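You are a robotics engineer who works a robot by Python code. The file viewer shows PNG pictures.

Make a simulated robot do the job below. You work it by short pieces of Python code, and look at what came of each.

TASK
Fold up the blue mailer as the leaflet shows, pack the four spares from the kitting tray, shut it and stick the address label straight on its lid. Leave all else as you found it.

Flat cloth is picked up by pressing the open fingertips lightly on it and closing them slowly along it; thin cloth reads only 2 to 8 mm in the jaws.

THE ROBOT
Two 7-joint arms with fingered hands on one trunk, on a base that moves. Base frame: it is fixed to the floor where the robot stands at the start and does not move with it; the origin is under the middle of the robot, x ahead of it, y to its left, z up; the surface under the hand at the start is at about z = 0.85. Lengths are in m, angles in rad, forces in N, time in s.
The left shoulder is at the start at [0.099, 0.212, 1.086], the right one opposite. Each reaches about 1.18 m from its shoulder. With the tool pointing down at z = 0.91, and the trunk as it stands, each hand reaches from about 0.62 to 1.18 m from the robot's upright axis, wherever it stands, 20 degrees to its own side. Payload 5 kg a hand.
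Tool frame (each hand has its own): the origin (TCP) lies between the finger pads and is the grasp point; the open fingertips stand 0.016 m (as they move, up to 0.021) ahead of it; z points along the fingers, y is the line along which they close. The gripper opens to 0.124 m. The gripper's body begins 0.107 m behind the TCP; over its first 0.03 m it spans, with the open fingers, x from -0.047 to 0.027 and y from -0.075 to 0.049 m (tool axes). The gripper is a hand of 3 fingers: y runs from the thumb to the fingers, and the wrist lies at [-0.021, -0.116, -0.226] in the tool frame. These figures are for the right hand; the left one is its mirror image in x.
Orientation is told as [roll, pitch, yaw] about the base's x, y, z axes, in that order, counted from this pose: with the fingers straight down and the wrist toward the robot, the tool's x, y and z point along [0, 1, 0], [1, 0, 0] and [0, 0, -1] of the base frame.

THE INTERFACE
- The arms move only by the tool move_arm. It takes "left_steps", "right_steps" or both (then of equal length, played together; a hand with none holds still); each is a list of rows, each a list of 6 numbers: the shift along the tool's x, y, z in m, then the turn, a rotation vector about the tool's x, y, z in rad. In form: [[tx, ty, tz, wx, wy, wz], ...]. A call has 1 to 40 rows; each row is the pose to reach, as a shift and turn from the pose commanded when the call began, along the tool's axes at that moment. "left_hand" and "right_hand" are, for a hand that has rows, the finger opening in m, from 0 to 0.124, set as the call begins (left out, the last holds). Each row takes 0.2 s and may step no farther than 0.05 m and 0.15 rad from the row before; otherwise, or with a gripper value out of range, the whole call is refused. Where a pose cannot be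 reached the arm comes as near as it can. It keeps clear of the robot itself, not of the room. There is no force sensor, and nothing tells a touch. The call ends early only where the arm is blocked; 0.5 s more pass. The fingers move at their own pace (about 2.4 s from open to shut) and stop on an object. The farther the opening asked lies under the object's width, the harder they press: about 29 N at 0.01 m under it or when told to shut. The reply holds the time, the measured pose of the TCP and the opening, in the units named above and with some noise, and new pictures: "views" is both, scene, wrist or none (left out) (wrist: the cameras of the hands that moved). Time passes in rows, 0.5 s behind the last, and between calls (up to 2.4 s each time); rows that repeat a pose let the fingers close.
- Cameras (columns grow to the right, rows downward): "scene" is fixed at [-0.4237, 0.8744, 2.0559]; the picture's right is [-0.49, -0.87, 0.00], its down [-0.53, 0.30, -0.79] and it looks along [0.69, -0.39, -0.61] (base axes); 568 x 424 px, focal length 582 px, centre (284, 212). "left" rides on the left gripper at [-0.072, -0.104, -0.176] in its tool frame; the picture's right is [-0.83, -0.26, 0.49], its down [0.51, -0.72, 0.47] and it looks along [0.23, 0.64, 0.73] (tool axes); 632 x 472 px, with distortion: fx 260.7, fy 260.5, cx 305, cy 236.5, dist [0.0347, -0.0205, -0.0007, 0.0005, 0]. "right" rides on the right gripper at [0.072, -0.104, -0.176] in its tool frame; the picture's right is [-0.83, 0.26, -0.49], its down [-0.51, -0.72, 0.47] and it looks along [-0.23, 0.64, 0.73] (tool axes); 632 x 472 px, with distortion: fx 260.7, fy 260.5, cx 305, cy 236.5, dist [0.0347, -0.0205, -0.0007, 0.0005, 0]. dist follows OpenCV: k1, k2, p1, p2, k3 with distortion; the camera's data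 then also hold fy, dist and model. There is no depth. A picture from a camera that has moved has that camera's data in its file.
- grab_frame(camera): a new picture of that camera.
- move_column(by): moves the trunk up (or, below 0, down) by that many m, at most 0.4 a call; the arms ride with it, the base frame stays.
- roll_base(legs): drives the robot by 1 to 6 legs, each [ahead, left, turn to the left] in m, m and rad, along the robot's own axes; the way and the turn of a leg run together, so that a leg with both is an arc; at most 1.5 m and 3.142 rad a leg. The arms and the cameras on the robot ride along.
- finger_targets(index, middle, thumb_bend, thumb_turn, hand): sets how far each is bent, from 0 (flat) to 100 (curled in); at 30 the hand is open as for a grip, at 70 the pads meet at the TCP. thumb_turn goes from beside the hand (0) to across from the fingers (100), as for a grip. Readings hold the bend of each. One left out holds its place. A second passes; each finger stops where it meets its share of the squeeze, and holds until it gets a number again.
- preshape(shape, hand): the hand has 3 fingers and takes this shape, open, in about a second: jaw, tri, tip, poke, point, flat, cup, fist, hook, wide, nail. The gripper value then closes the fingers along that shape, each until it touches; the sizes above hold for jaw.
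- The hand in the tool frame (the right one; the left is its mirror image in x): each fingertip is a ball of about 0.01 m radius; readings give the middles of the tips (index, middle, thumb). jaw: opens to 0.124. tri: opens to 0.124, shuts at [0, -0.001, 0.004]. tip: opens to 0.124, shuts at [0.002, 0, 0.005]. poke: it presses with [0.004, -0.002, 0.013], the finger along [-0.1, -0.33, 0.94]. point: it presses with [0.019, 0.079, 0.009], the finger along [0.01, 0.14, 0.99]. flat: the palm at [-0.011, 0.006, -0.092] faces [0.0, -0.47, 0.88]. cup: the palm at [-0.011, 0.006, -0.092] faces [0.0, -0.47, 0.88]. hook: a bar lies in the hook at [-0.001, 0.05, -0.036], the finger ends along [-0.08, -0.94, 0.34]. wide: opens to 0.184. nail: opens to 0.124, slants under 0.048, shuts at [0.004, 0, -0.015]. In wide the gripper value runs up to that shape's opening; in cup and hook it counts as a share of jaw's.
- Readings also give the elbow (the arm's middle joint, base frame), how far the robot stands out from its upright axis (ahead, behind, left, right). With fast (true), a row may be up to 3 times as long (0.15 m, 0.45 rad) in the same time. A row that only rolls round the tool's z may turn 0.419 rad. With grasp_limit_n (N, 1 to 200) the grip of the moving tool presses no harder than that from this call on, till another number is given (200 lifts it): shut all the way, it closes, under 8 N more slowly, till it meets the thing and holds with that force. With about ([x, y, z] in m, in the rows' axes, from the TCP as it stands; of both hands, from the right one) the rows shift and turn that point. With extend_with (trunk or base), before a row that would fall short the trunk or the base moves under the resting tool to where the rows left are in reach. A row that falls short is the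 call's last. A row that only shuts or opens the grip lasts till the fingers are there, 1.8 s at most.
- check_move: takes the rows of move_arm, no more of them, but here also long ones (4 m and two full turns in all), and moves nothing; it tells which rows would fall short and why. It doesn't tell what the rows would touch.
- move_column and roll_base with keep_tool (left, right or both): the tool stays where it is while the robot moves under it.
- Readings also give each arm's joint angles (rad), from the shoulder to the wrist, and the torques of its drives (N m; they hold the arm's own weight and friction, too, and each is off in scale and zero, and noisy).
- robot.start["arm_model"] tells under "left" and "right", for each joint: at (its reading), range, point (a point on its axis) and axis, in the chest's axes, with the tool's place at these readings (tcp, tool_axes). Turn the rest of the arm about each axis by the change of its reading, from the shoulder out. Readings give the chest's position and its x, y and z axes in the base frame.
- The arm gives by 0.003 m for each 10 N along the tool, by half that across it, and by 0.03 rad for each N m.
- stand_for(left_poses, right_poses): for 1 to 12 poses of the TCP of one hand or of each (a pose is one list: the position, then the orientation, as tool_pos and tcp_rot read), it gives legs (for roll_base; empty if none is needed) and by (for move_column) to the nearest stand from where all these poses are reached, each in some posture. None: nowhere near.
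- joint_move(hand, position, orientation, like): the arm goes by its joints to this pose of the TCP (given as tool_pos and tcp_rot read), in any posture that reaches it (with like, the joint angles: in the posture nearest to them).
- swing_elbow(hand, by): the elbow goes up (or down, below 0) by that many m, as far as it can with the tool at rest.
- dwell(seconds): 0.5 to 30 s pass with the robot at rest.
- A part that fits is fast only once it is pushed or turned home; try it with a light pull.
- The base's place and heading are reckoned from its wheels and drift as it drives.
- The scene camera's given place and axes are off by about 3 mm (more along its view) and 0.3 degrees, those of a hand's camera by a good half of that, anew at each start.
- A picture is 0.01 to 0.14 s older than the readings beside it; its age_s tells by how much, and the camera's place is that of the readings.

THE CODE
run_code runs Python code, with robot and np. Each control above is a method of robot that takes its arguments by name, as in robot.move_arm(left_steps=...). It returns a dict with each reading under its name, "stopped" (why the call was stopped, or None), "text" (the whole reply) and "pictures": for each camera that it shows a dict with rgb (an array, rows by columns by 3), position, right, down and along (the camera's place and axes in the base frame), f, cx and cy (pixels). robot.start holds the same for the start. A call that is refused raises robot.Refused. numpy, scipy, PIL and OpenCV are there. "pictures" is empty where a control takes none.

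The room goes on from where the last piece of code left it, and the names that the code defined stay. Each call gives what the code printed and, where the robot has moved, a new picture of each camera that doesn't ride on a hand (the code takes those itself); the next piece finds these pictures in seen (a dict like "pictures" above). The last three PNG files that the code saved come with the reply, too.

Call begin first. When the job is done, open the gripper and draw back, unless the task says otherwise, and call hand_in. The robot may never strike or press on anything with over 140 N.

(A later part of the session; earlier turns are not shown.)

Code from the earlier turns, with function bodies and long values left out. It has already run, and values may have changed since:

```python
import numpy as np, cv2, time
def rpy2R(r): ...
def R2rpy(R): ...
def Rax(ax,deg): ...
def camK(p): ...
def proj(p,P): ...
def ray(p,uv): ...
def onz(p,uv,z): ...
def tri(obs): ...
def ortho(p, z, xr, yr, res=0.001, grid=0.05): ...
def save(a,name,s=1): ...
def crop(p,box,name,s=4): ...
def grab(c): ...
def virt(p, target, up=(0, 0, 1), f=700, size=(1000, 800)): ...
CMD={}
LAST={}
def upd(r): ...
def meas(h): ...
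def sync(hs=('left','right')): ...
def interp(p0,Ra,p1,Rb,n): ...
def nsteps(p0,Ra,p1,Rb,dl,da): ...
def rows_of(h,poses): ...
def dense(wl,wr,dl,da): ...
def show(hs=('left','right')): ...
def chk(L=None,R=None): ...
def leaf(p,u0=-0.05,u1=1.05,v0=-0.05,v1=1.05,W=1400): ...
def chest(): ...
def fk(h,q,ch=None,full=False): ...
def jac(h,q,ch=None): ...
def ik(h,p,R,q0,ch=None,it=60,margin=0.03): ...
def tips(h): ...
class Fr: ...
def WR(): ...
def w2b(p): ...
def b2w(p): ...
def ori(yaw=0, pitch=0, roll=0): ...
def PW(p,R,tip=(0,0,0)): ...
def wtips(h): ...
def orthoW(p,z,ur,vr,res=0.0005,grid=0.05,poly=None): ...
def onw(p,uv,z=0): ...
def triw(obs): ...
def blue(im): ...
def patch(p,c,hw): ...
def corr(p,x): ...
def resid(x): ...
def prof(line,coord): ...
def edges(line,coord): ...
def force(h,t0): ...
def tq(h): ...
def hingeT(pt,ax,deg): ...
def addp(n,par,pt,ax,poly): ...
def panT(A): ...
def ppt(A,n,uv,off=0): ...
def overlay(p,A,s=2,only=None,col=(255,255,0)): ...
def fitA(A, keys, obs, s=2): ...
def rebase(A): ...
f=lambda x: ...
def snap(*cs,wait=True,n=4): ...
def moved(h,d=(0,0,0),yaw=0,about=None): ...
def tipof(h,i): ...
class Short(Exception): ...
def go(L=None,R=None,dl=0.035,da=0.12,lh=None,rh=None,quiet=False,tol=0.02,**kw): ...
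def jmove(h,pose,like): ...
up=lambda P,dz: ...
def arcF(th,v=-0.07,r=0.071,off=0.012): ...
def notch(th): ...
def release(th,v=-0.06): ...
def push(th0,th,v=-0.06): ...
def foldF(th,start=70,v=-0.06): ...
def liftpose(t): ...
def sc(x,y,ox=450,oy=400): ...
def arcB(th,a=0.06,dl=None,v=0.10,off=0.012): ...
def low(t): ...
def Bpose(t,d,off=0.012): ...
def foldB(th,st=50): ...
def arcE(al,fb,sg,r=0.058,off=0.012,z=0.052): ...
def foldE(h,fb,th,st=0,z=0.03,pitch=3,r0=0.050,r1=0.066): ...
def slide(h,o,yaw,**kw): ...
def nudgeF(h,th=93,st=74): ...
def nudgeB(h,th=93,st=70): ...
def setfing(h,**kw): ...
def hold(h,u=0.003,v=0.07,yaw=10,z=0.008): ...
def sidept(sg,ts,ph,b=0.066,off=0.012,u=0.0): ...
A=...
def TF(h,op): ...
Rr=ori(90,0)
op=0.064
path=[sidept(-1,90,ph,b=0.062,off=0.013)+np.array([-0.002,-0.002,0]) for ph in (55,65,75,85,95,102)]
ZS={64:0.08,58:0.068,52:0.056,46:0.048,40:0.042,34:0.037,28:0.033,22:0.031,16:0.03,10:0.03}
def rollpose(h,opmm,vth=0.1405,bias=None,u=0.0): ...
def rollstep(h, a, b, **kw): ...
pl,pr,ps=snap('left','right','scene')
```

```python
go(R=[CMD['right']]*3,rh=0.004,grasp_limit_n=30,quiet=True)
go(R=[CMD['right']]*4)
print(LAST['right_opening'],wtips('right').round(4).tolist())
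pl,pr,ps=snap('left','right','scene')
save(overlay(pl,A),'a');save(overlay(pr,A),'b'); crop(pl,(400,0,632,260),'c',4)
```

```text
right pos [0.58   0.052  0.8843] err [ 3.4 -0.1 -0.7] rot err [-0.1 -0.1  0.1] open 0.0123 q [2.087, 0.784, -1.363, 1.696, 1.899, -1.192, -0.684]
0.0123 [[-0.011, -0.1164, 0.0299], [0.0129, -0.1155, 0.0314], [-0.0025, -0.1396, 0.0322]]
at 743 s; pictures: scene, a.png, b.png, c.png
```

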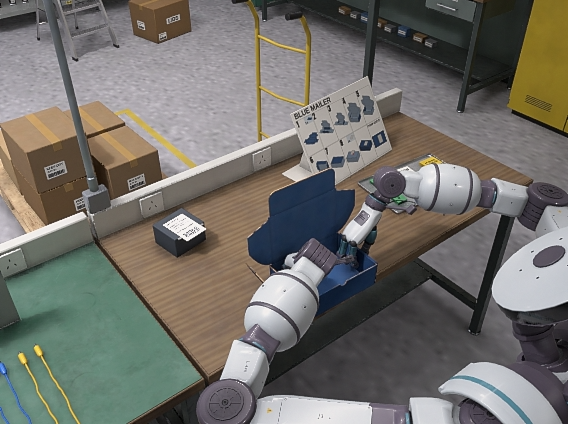

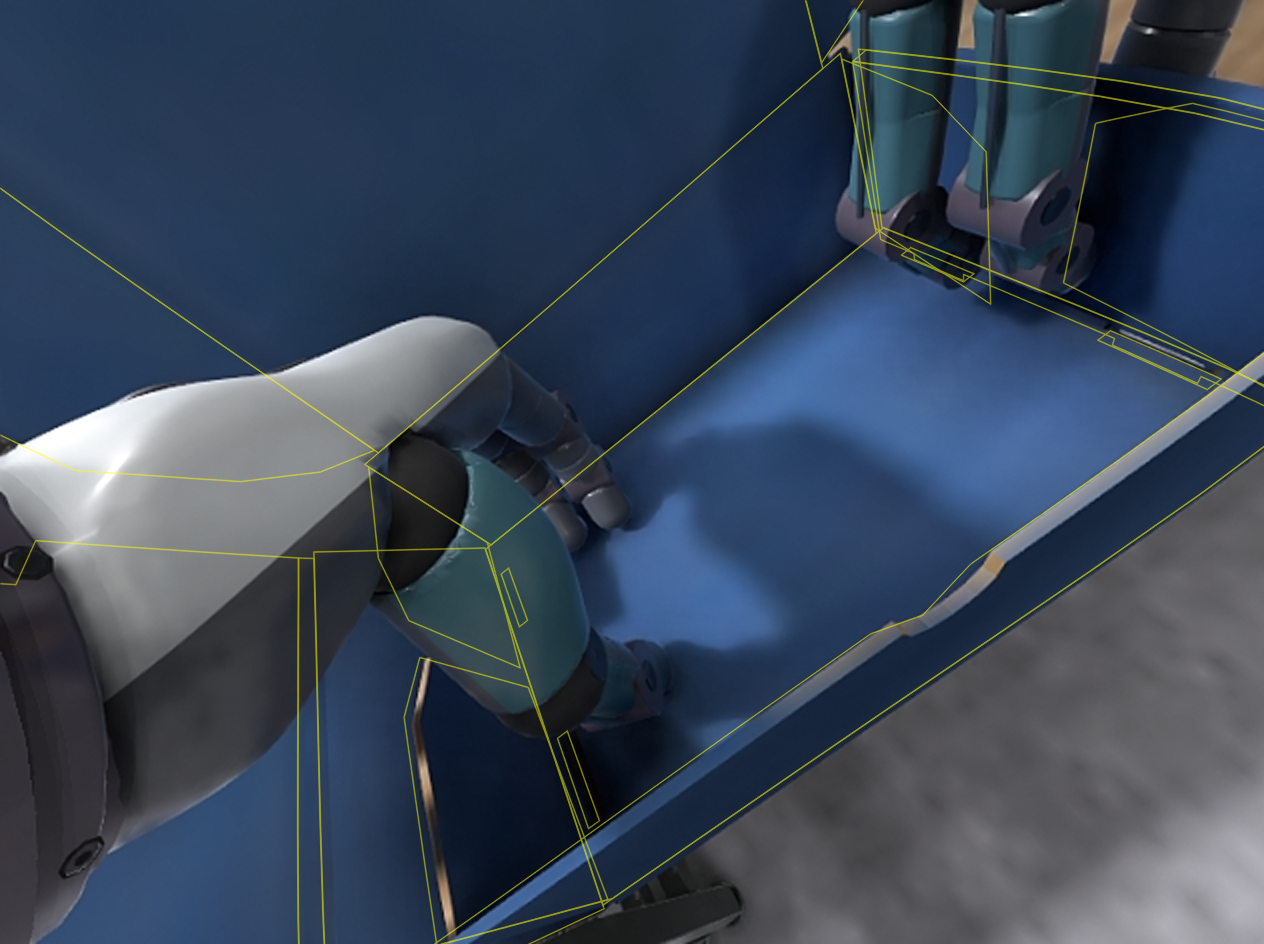

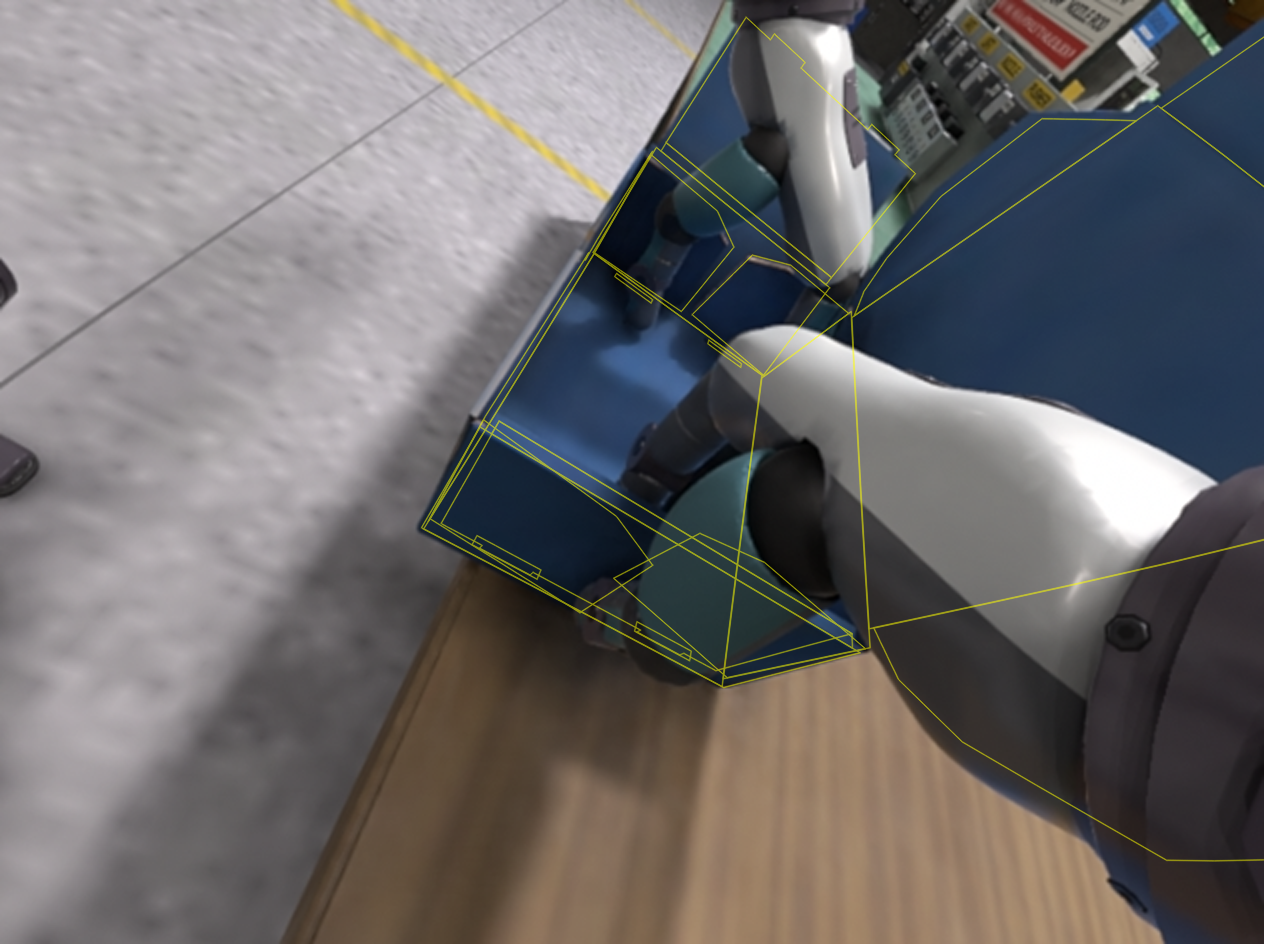

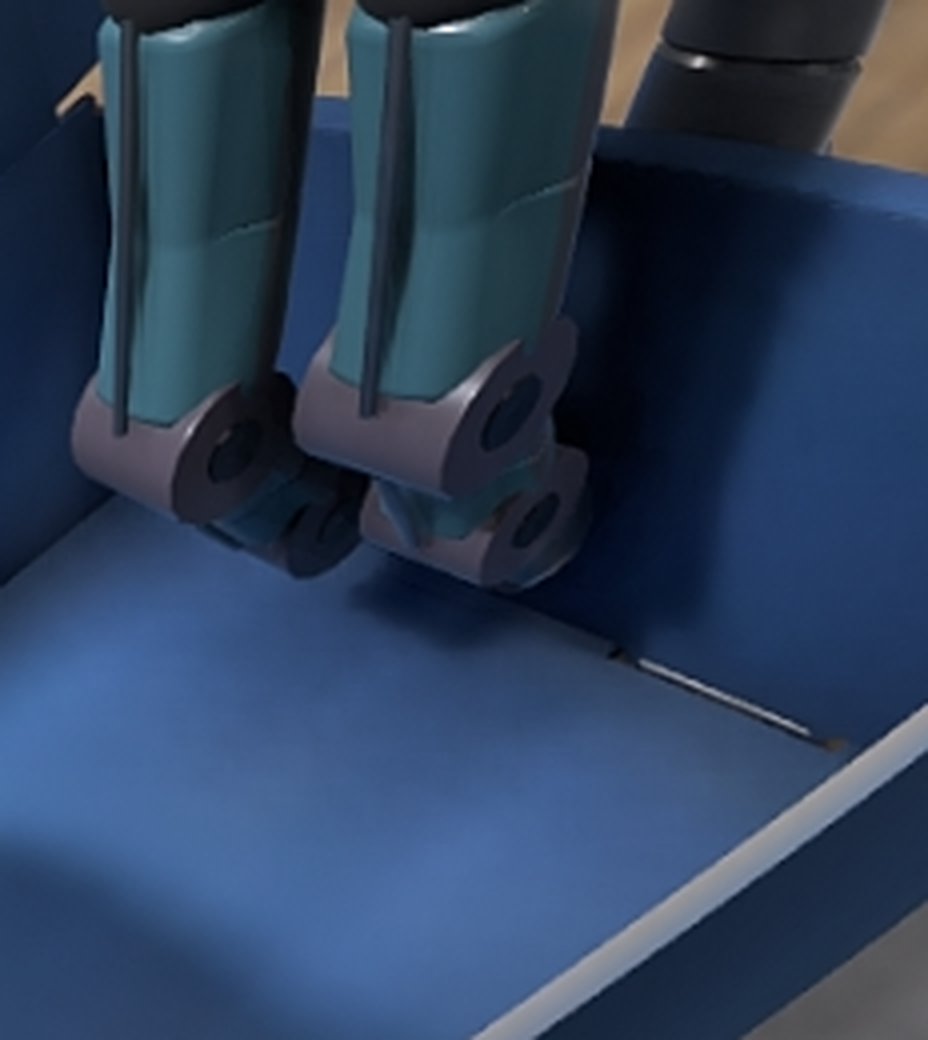

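```python
p0=CMD['right']
go(R=[moved('right',(0,0,-0.003))]*3)
pl,=snap('left'); crop(pl,(500,100,632,230),'a',7)
go(R=[p0]*2,quiet=True)
go(R=[p0]*5,rh=0.05)
pl,=snap('left'); crop(pl,(500,100,632,230),'b',7)
go(R=[PW((-0.006,-0.125,0.15),Rr)],dl=0.02)
pl,pr,ps=snap('left','right','scene')
save(pl['rgb'],'c',2)
```

```text
right pos [0.5799 0.0521 0.884 ] err [3.3 0.  2. ] rot err [-0.  -0.1 -0.1] open 0.0126 q [2.086, 0.784, -1.361, 1.696, 1.897, -1.192, -0.684]
Traceback (most recent call last):
  File "code87", line 3, in <module>
    pl,=snap('left'); crop(pl,(500,100,632,230),'a',7)
    ^^^
ValueError: too many values to unpack (expected 1)
at 744 s; pictures: scene
```

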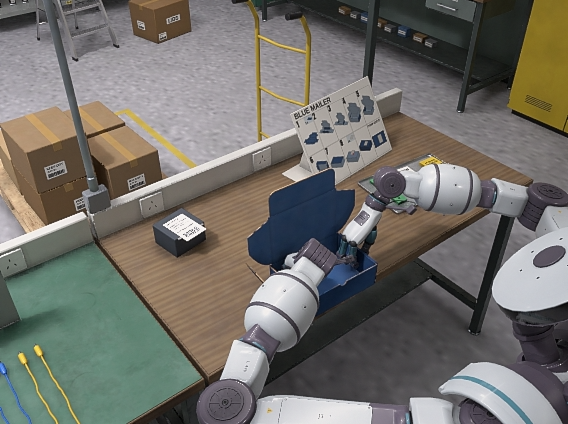

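```python
pl=snap('left'); crop(pl,(500,100,632,230),'a',7)
go(R=[p0]*2,quiet=True)
go(R=[p0]*5,rh=0.05)
pl=snap('left'); crop(pl,(500,100,632,230),'b',7)
go(R=[PW((-0.006,-0.125,0.15),Rr)],dl=0.02)
pl,pr,ps=snap('left','right','scene')
save(pl['rgb'],'c',2)
```

```text
right pos [0.5803 0.0527 0.8843] err [ 3.7  0.6 -0.7] rot err [-0.1 -0.1  0.1] open 0.0505 q [2.086, 0.782, -1.361, 1.698, 1.897, -1.192, -0.684]
right pos [0.5785 0.0564 0.9998] err [ 2.2  1.4 -0.2] rot err [-0.1 -0.1  0.1] open 0.0505 q [2.22, 0.75, -1.306, 1.655, 1.979, -1.318, -0.621]
at 750 s; pictures: scene, a.png, b.png, c.png
```

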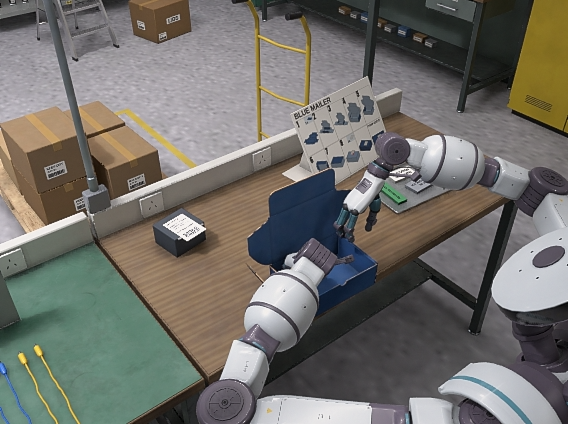

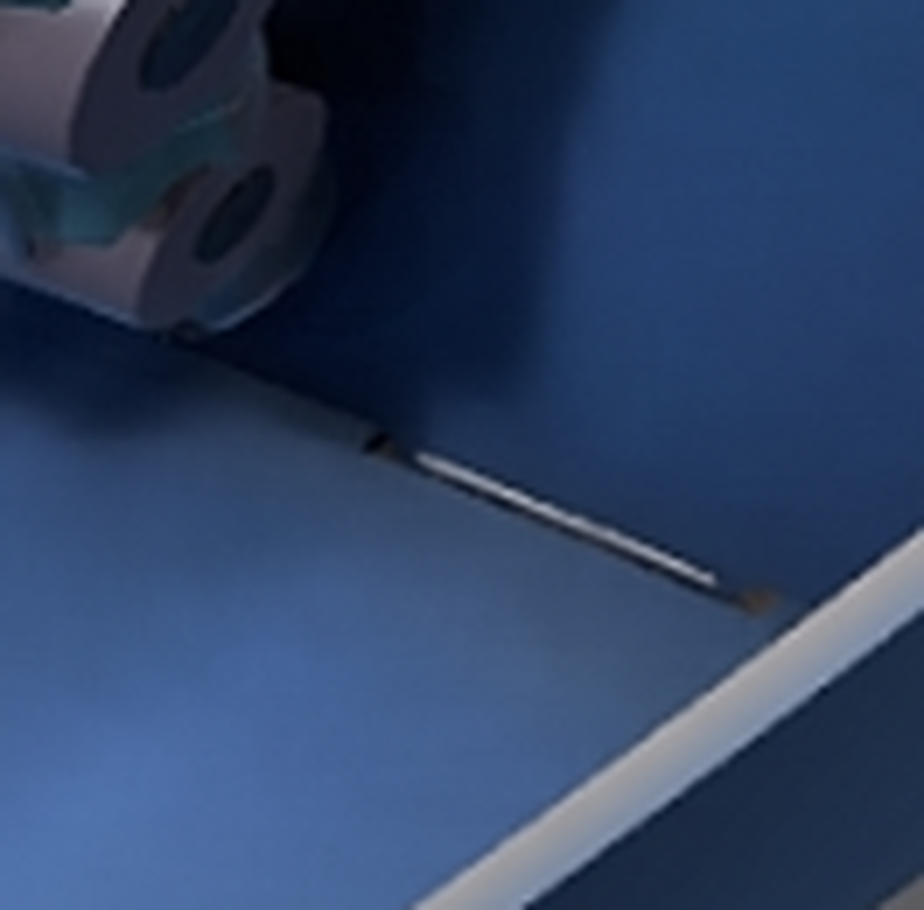

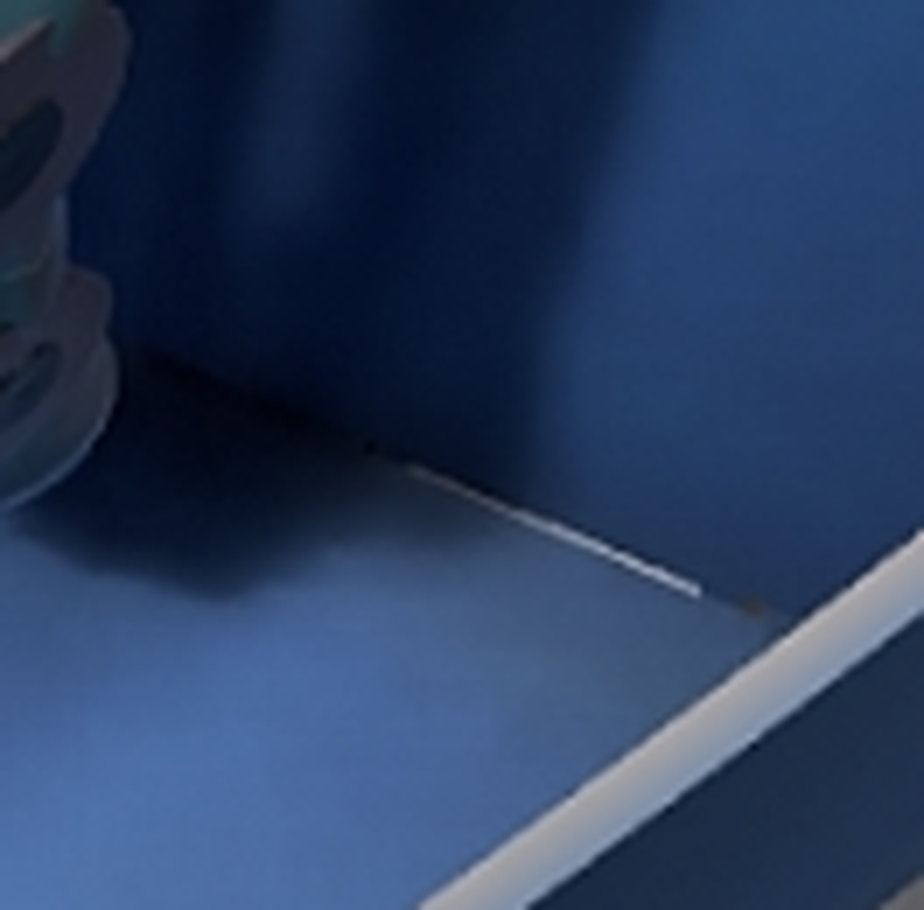

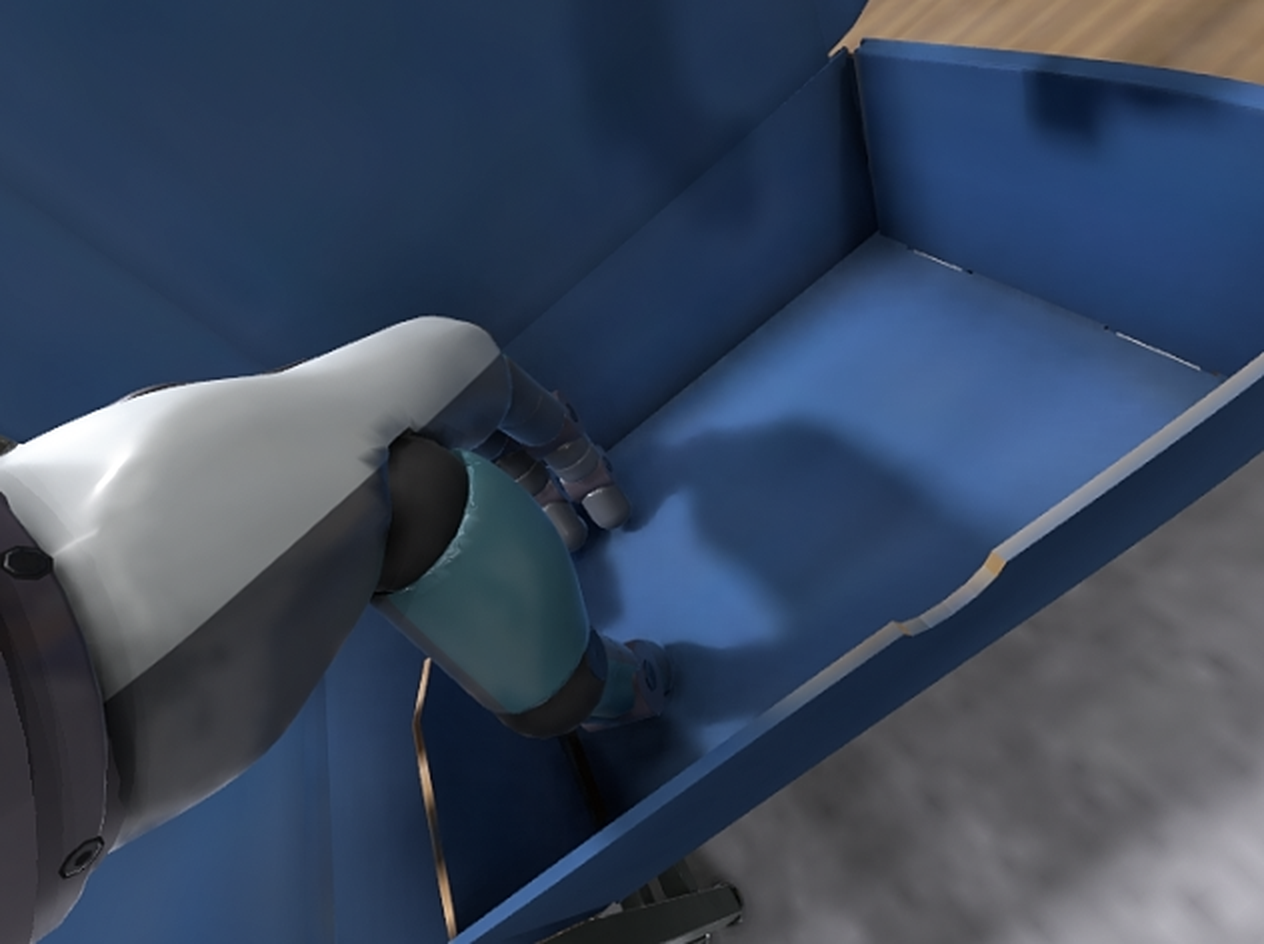

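```python
A.update(sR=90,tR=90,iR=90,eBR=90,eFR=90,B=87)
import dis
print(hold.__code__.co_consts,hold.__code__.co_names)
Rl=ori(-90,0)
go(L=[moved('left',(0,0,0.02)),PW((-0.005,0.07,0.2),CMD['left'][1])],dl=0.02)
go(L=[PW((-0.015,0.2,0.21),ori(-50,0)),PW((-0.005,0.31,0.2),Rl)],R=[PW((-0.005,-0.10,0.16),ori(50,0)),PW((0.0,-0.07,0.15),ori(10,0))],lh=0.064,rh=0.055)
pl,pr,ps=snap('left','right','scene')
save(overlay(pl,A),'a');save(overlay(pr,A),'b')
```

```text
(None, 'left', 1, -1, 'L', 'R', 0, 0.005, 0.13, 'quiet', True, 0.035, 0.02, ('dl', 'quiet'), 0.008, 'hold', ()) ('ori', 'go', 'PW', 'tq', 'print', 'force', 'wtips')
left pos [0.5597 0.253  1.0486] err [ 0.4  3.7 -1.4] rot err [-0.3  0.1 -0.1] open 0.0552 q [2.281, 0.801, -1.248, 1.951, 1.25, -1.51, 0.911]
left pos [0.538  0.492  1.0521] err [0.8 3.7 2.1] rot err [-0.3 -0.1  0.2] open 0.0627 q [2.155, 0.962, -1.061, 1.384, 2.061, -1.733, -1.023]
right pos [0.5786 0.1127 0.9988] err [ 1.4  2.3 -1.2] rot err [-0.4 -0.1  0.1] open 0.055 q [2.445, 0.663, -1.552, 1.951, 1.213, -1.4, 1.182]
at 757 s; pictures: scene, a.png, b.png
```

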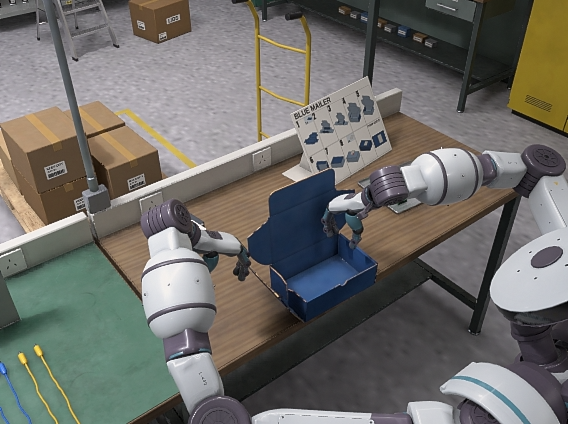

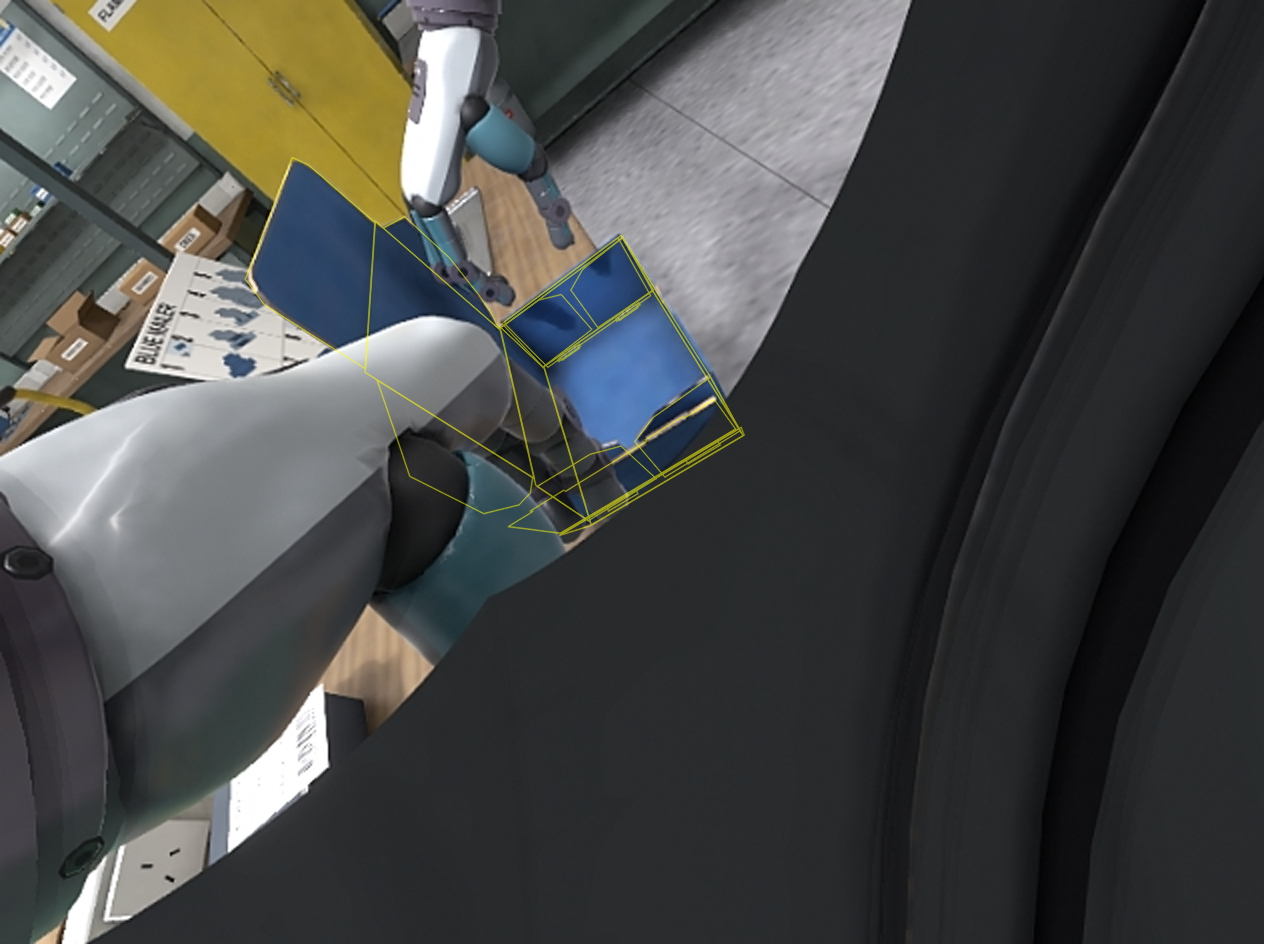

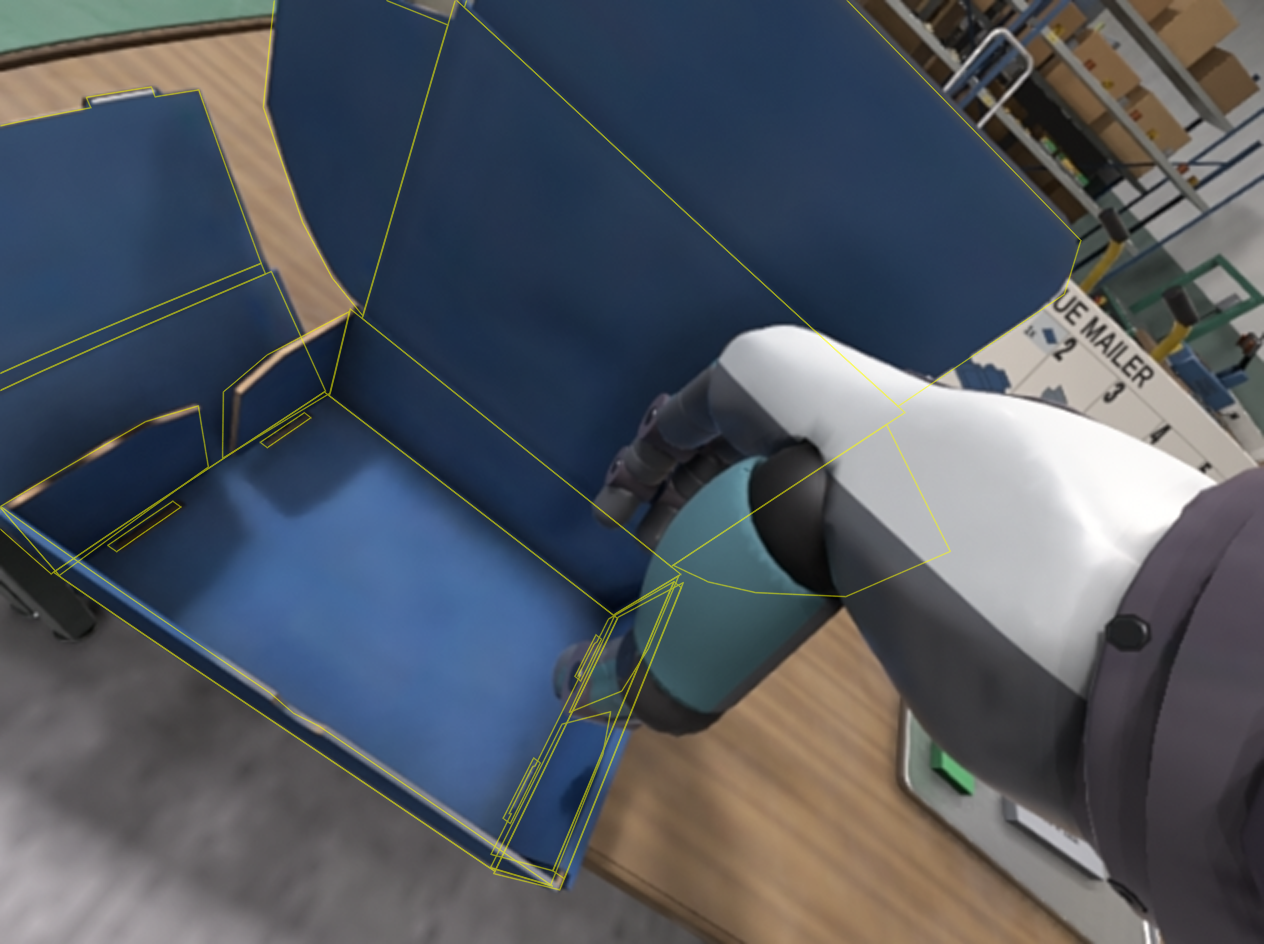

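```python
hold('right')
op=0.064; bl=np.array([-0.001,-0.0035,0])
go(L=[PW((0,0.25,0.19),Rl,TF('left',op)),PW((0,0.25,0.135),Rl,TF('left',op))],dl=0.02)
path=[sidept(1,t,ph,b=0.064,off=0.014)+bl for t,ph in [(55,12),(65,15),(75,20),(85,25),(90,32),(90,45)]]
go(L=[PW(p,Rl,TF('left',op)) for p in path],dl=0.012)
print(wtips('left'))
path=[sidept(1,90,ph,b=0.062,off=0.013)+bl for ph in (55,65,75,85)]
go(L=[PW(p,Rl,TF('left',op)) for p in path],dl=0.012)
print(wtips('left'))
pl,pr,ps=snap('left','right','scene')
A.update(sL=90,tL=42,iL=42)
save(overlay(pl,A),'a');save(overlay(pr,A),'b'); crop(ps,(220,140,440,330),'c',5)
```

```text
hold [ -2.3566   2.5498 -20.6082] [[ 0.0413 -0.0526  0.0148]
 [ 0.0456 -0.077   0.0144]
 [-0.0303 -0.0748  0.0156]]
left pos [0.5403 0.4727 0.9894] err [ 0.4  2.7 -0.6] rot err [-0.2 -0.2  0.2] open 0.0627 q [2.059, 0.979, -1.079, 1.454, 2.035, -1.632, -1.044]
left pos [0.5555 0.3092 0.9976] err [1.6 1.8 0.4] rot err [-0.3 -0.2  0.2] open 0.064 q [2.066, 0.81, -1.089, 1.588, 1.96, -1.504, -0.784]
[[-0.012   0.0889  0.1426]
 [ 0.0136  0.0881  0.1436]
 [-0.0036  0.1736  0.1447]]
left pos [0.5582 0.283  0.9625] err [1.8 2.5 3.2] rot err [-0.3 -0.1  0.2] open 0.0641 q [2.028, 0.789, -1.117, 1.618, 1.925, -1.443, -0.771]
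[[-0.0118  0.0626  0.1075]
 [ 0.0138  0.0618  0.1084]
 [-0.0034  0.1472  0.1096]]
at 769 s; pictures: scene, a.png, b.png, c.png
```

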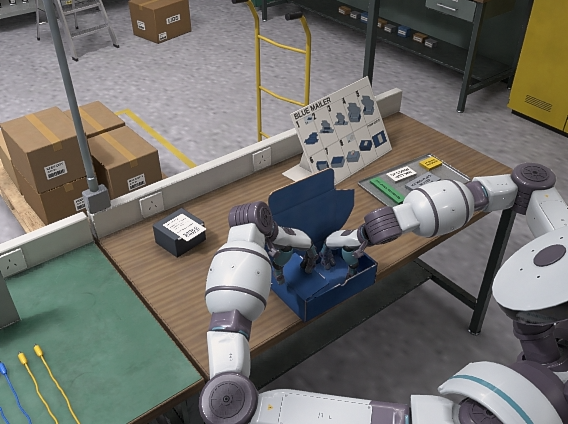

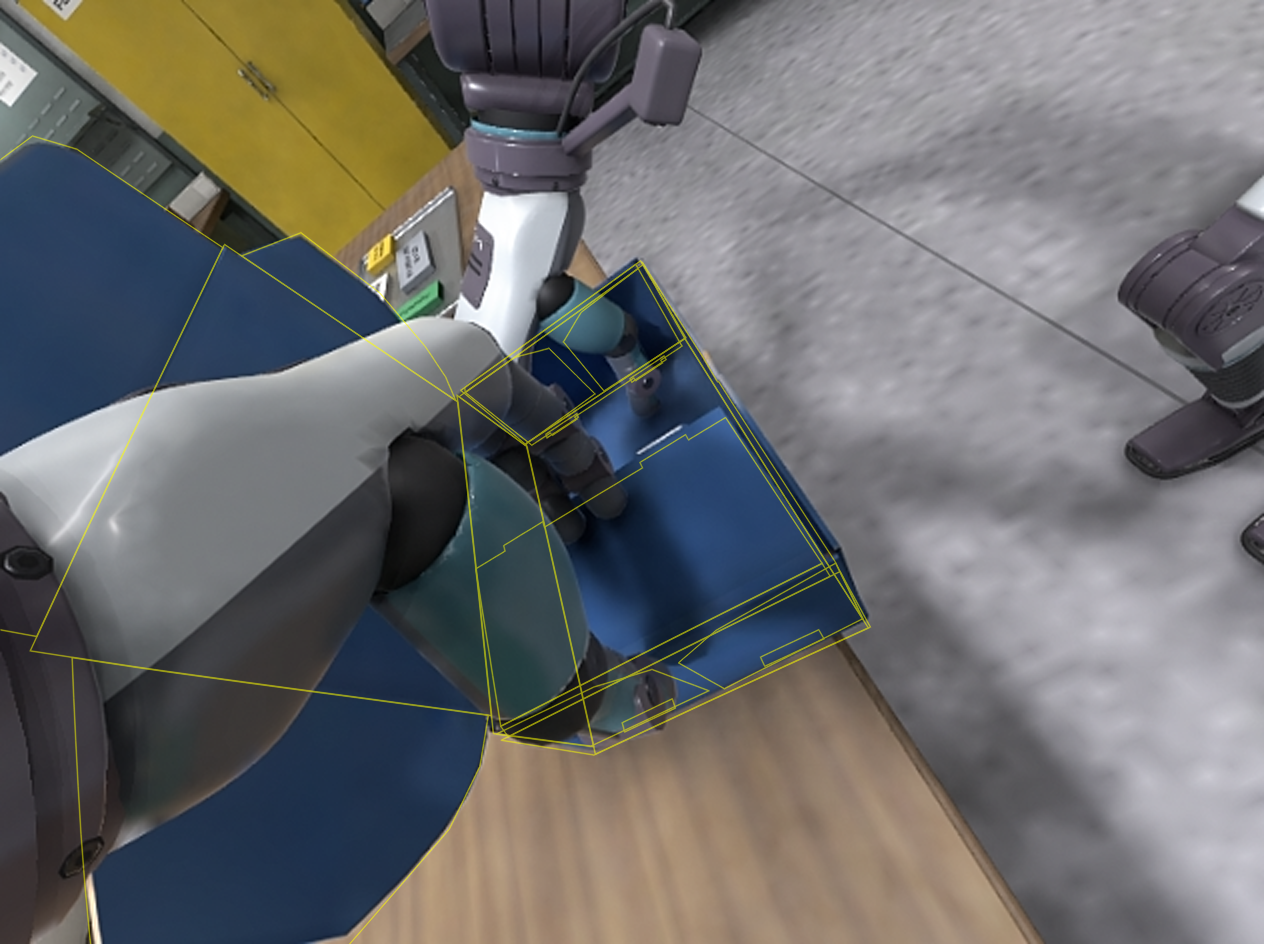

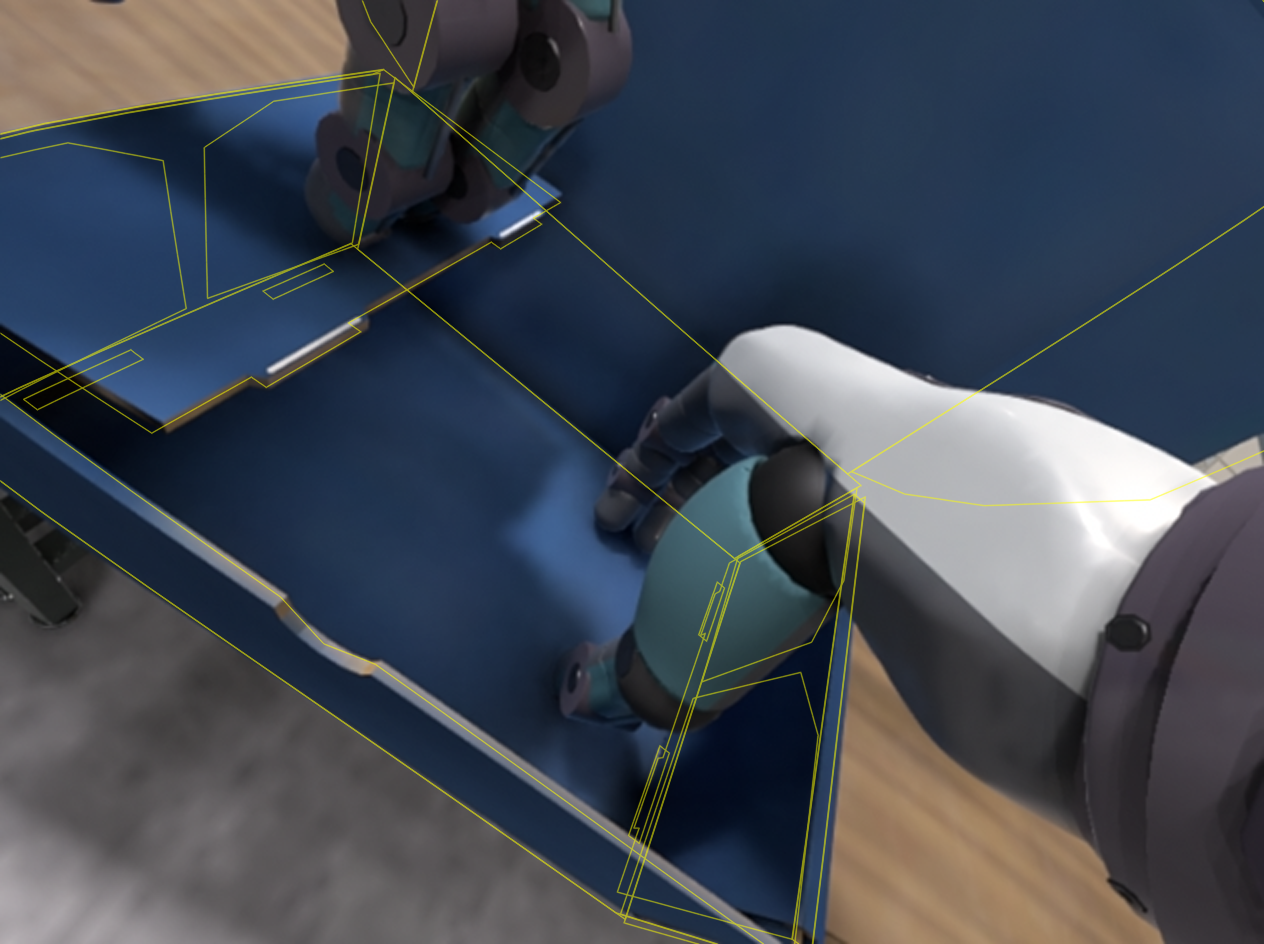

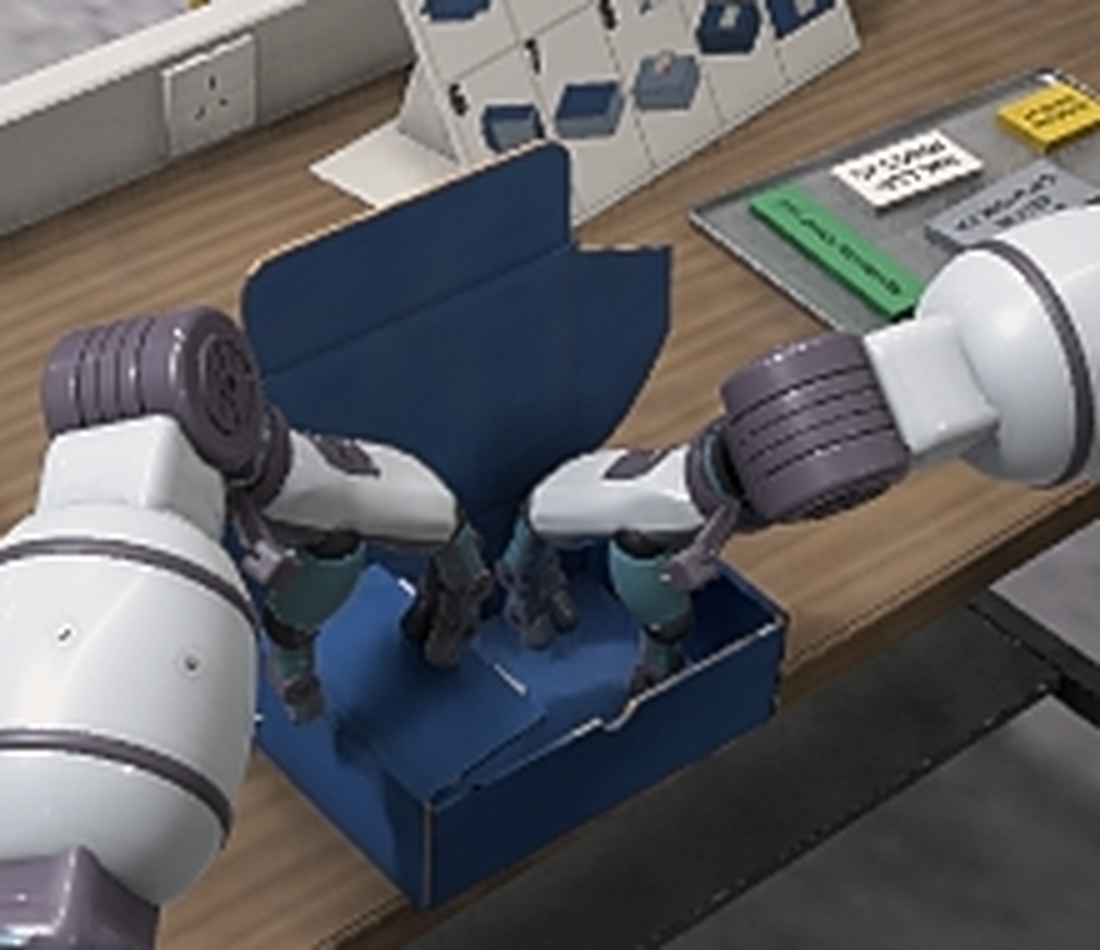

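```python
bl=np.array([-0.0015,-0.002,-0.001])
path=[sidept(1,90,ph,b=0.062,off=0.013)+bl for ph in (95,102)]
go(L=[PW(p,Rl,TF('left',op)) for p in path],dl=0.012)
for a,b in [(64,58),(58,52),(52,46),(46,40),(40,34),(34,28),(28,22)]: rollstep('left',a,b,bias=bl+[0.006,0,0])
pl,pr,ps=snap('left','right','scene')
A.update(sL=90,tL=78,iL=78)
save(overlay(pl,A),'a');save(overlay(pr,A),'b')
```

```text
left pos [0.5574 0.2791 0.9425] err [1.3 0.5 3.4] rot err [-0.3 -0.1  0. ] open 0.064 q [2.018, 0.799, -1.141, 1.63, 1.92, -1.41, -0.782]
64 58 0.0639 [[-0.0048, 0.0597, 0.068], [0.018, 0.0601, 0.0691], [0.0024, 0.1457, 0.0699]]
58 52 0.0567 [[-0.0082, 0.0678, 0.0557], [0.0166, 0.0677, 0.0556], [0.0, 0.1444, 0.0573]]
52 46 0.0506 [[-0.0059, 0.0718, 0.0492], [0.0165, 0.0704, 0.0495], [0.0013, 0.1389, 0.0506]]
46 40 0.0461 [[-0.0067, 0.0762, 0.0435], [0.0167, 0.0753, 0.0427], [0.0019, 0.1394, 0.0453]]
40 34 0.0435 [[-0.0072, 0.0854, 0.0379], [0.0166, 0.0824, 0.0382], [0.0013, 0.1423, 0.0401]]
34 28 0.037 [[-0.0068, 0.0884, 0.0334], [0.0156, 0.0867, 0.0343], [0.001, 0.1419, 0.0357]]
28 22 0.0318 [[-0.0066, 0.0924, 0.0321], [0.0165, 0.0918, 0.0323], [0.0007, 0.1387, 0.0338]]
at 776 s; pictures: scene, a.png, b.png
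```

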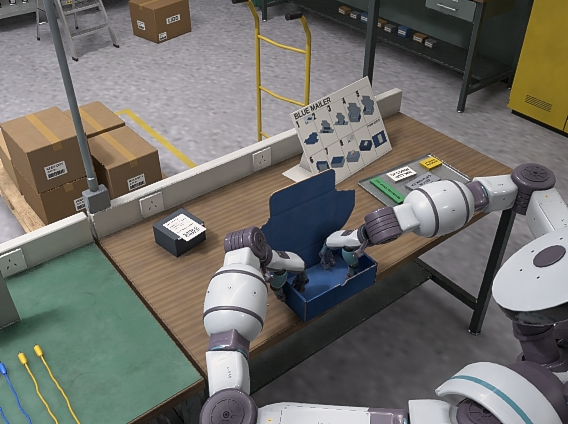

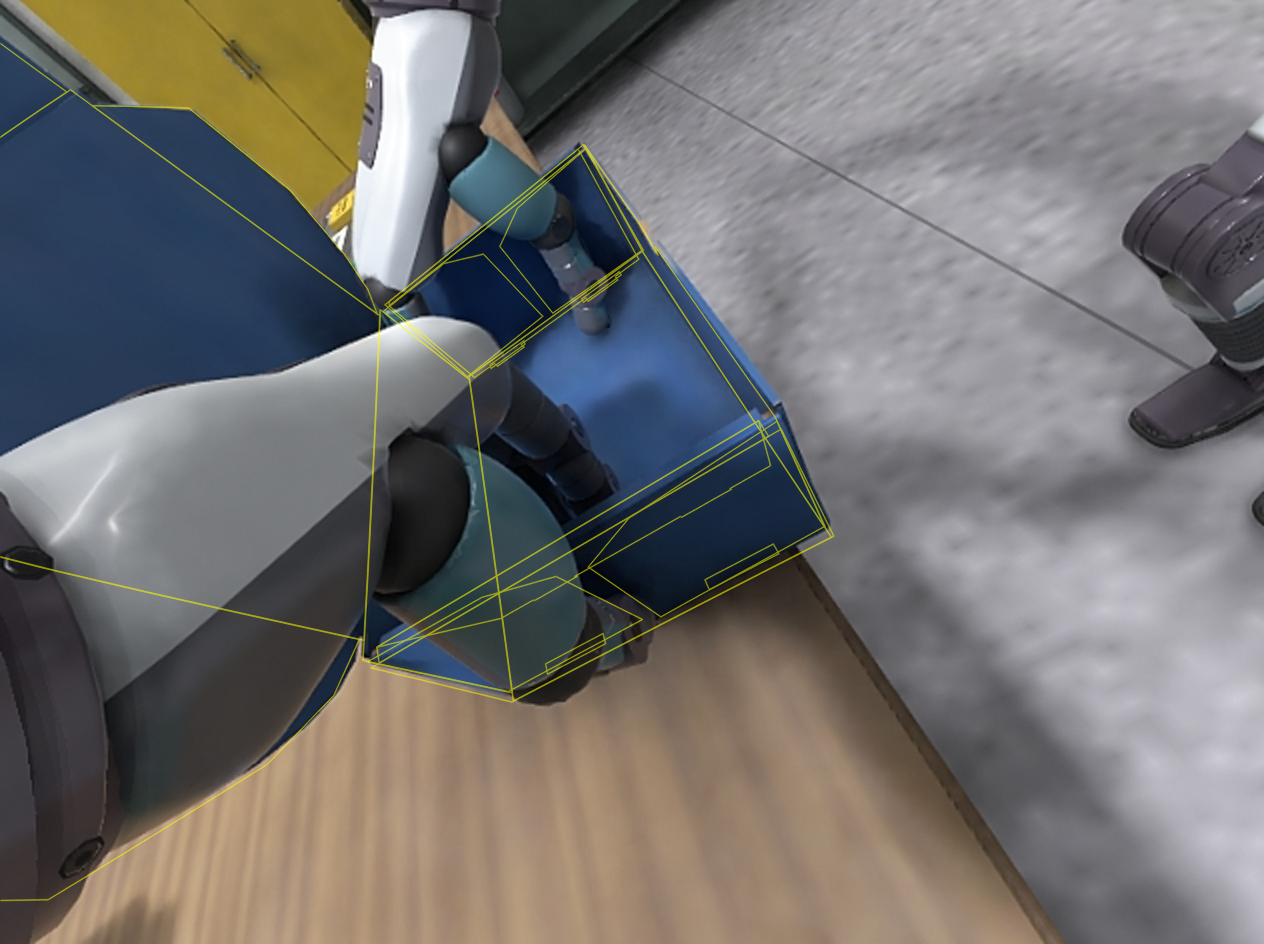

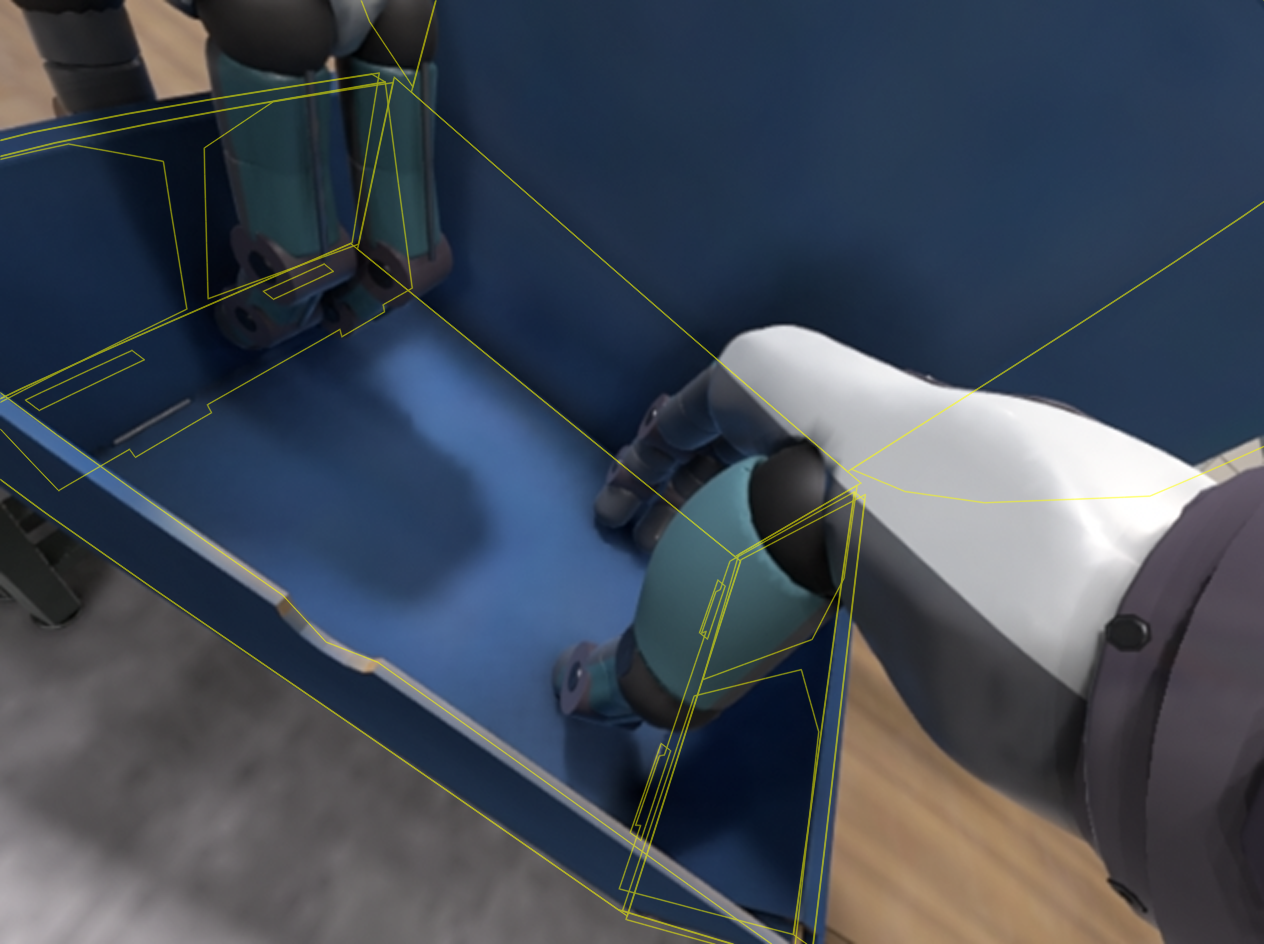

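```python
bb=bl+[0.006,0,0]
for a,b in [(22,16),(16,10)]: rollstep('left',a,b,bias=bb)
print(LAST['left_opening'])
go(L=[CMD['left']]*3,lh=0.004,grasp_limit_n=30,quiet=True)
go(L=[CMD['left']]*4)
print(LAST['left_opening'],wtips('left').round(4).tolist())
pl,pr,ps=snap('left','right','scene')
A.update(sL=90,tL=90,iL=90)
save(overlay(pl,A),'a');save(overlay(pr,A),'b'); crop(pr,(0,100,200,260),'c',5)
```

```text
22 16 0.0245 [[-0.0079, 0.0956, 0.0296], [0.0165, 0.0959, 0.0295], [0.0009, 0.137, 0.0326]]
16 10 0.0241 [[-0.0076, 0.0969, 0.0306], [0.0178, 0.0956, 0.0308], [0.0003, 0.1369, 0.0335]]
0.0241
left pos [0.5612 0.3064 0.8842] err [1.4 2.8 0.2] rot err [-0.3 -0.1  0.2] open 0.0143 q [1.944, 0.833, -1.157, 1.618, 1.899, -1.37, -0.864]
0.0143 [[-0.0057, 0.1133, 0.0323], [0.0172, 0.1127, 0.0314], [0.0017, 0.137, 0.0332]]
at 780 s; pictures: scene, a.png, b.png, c.png
```

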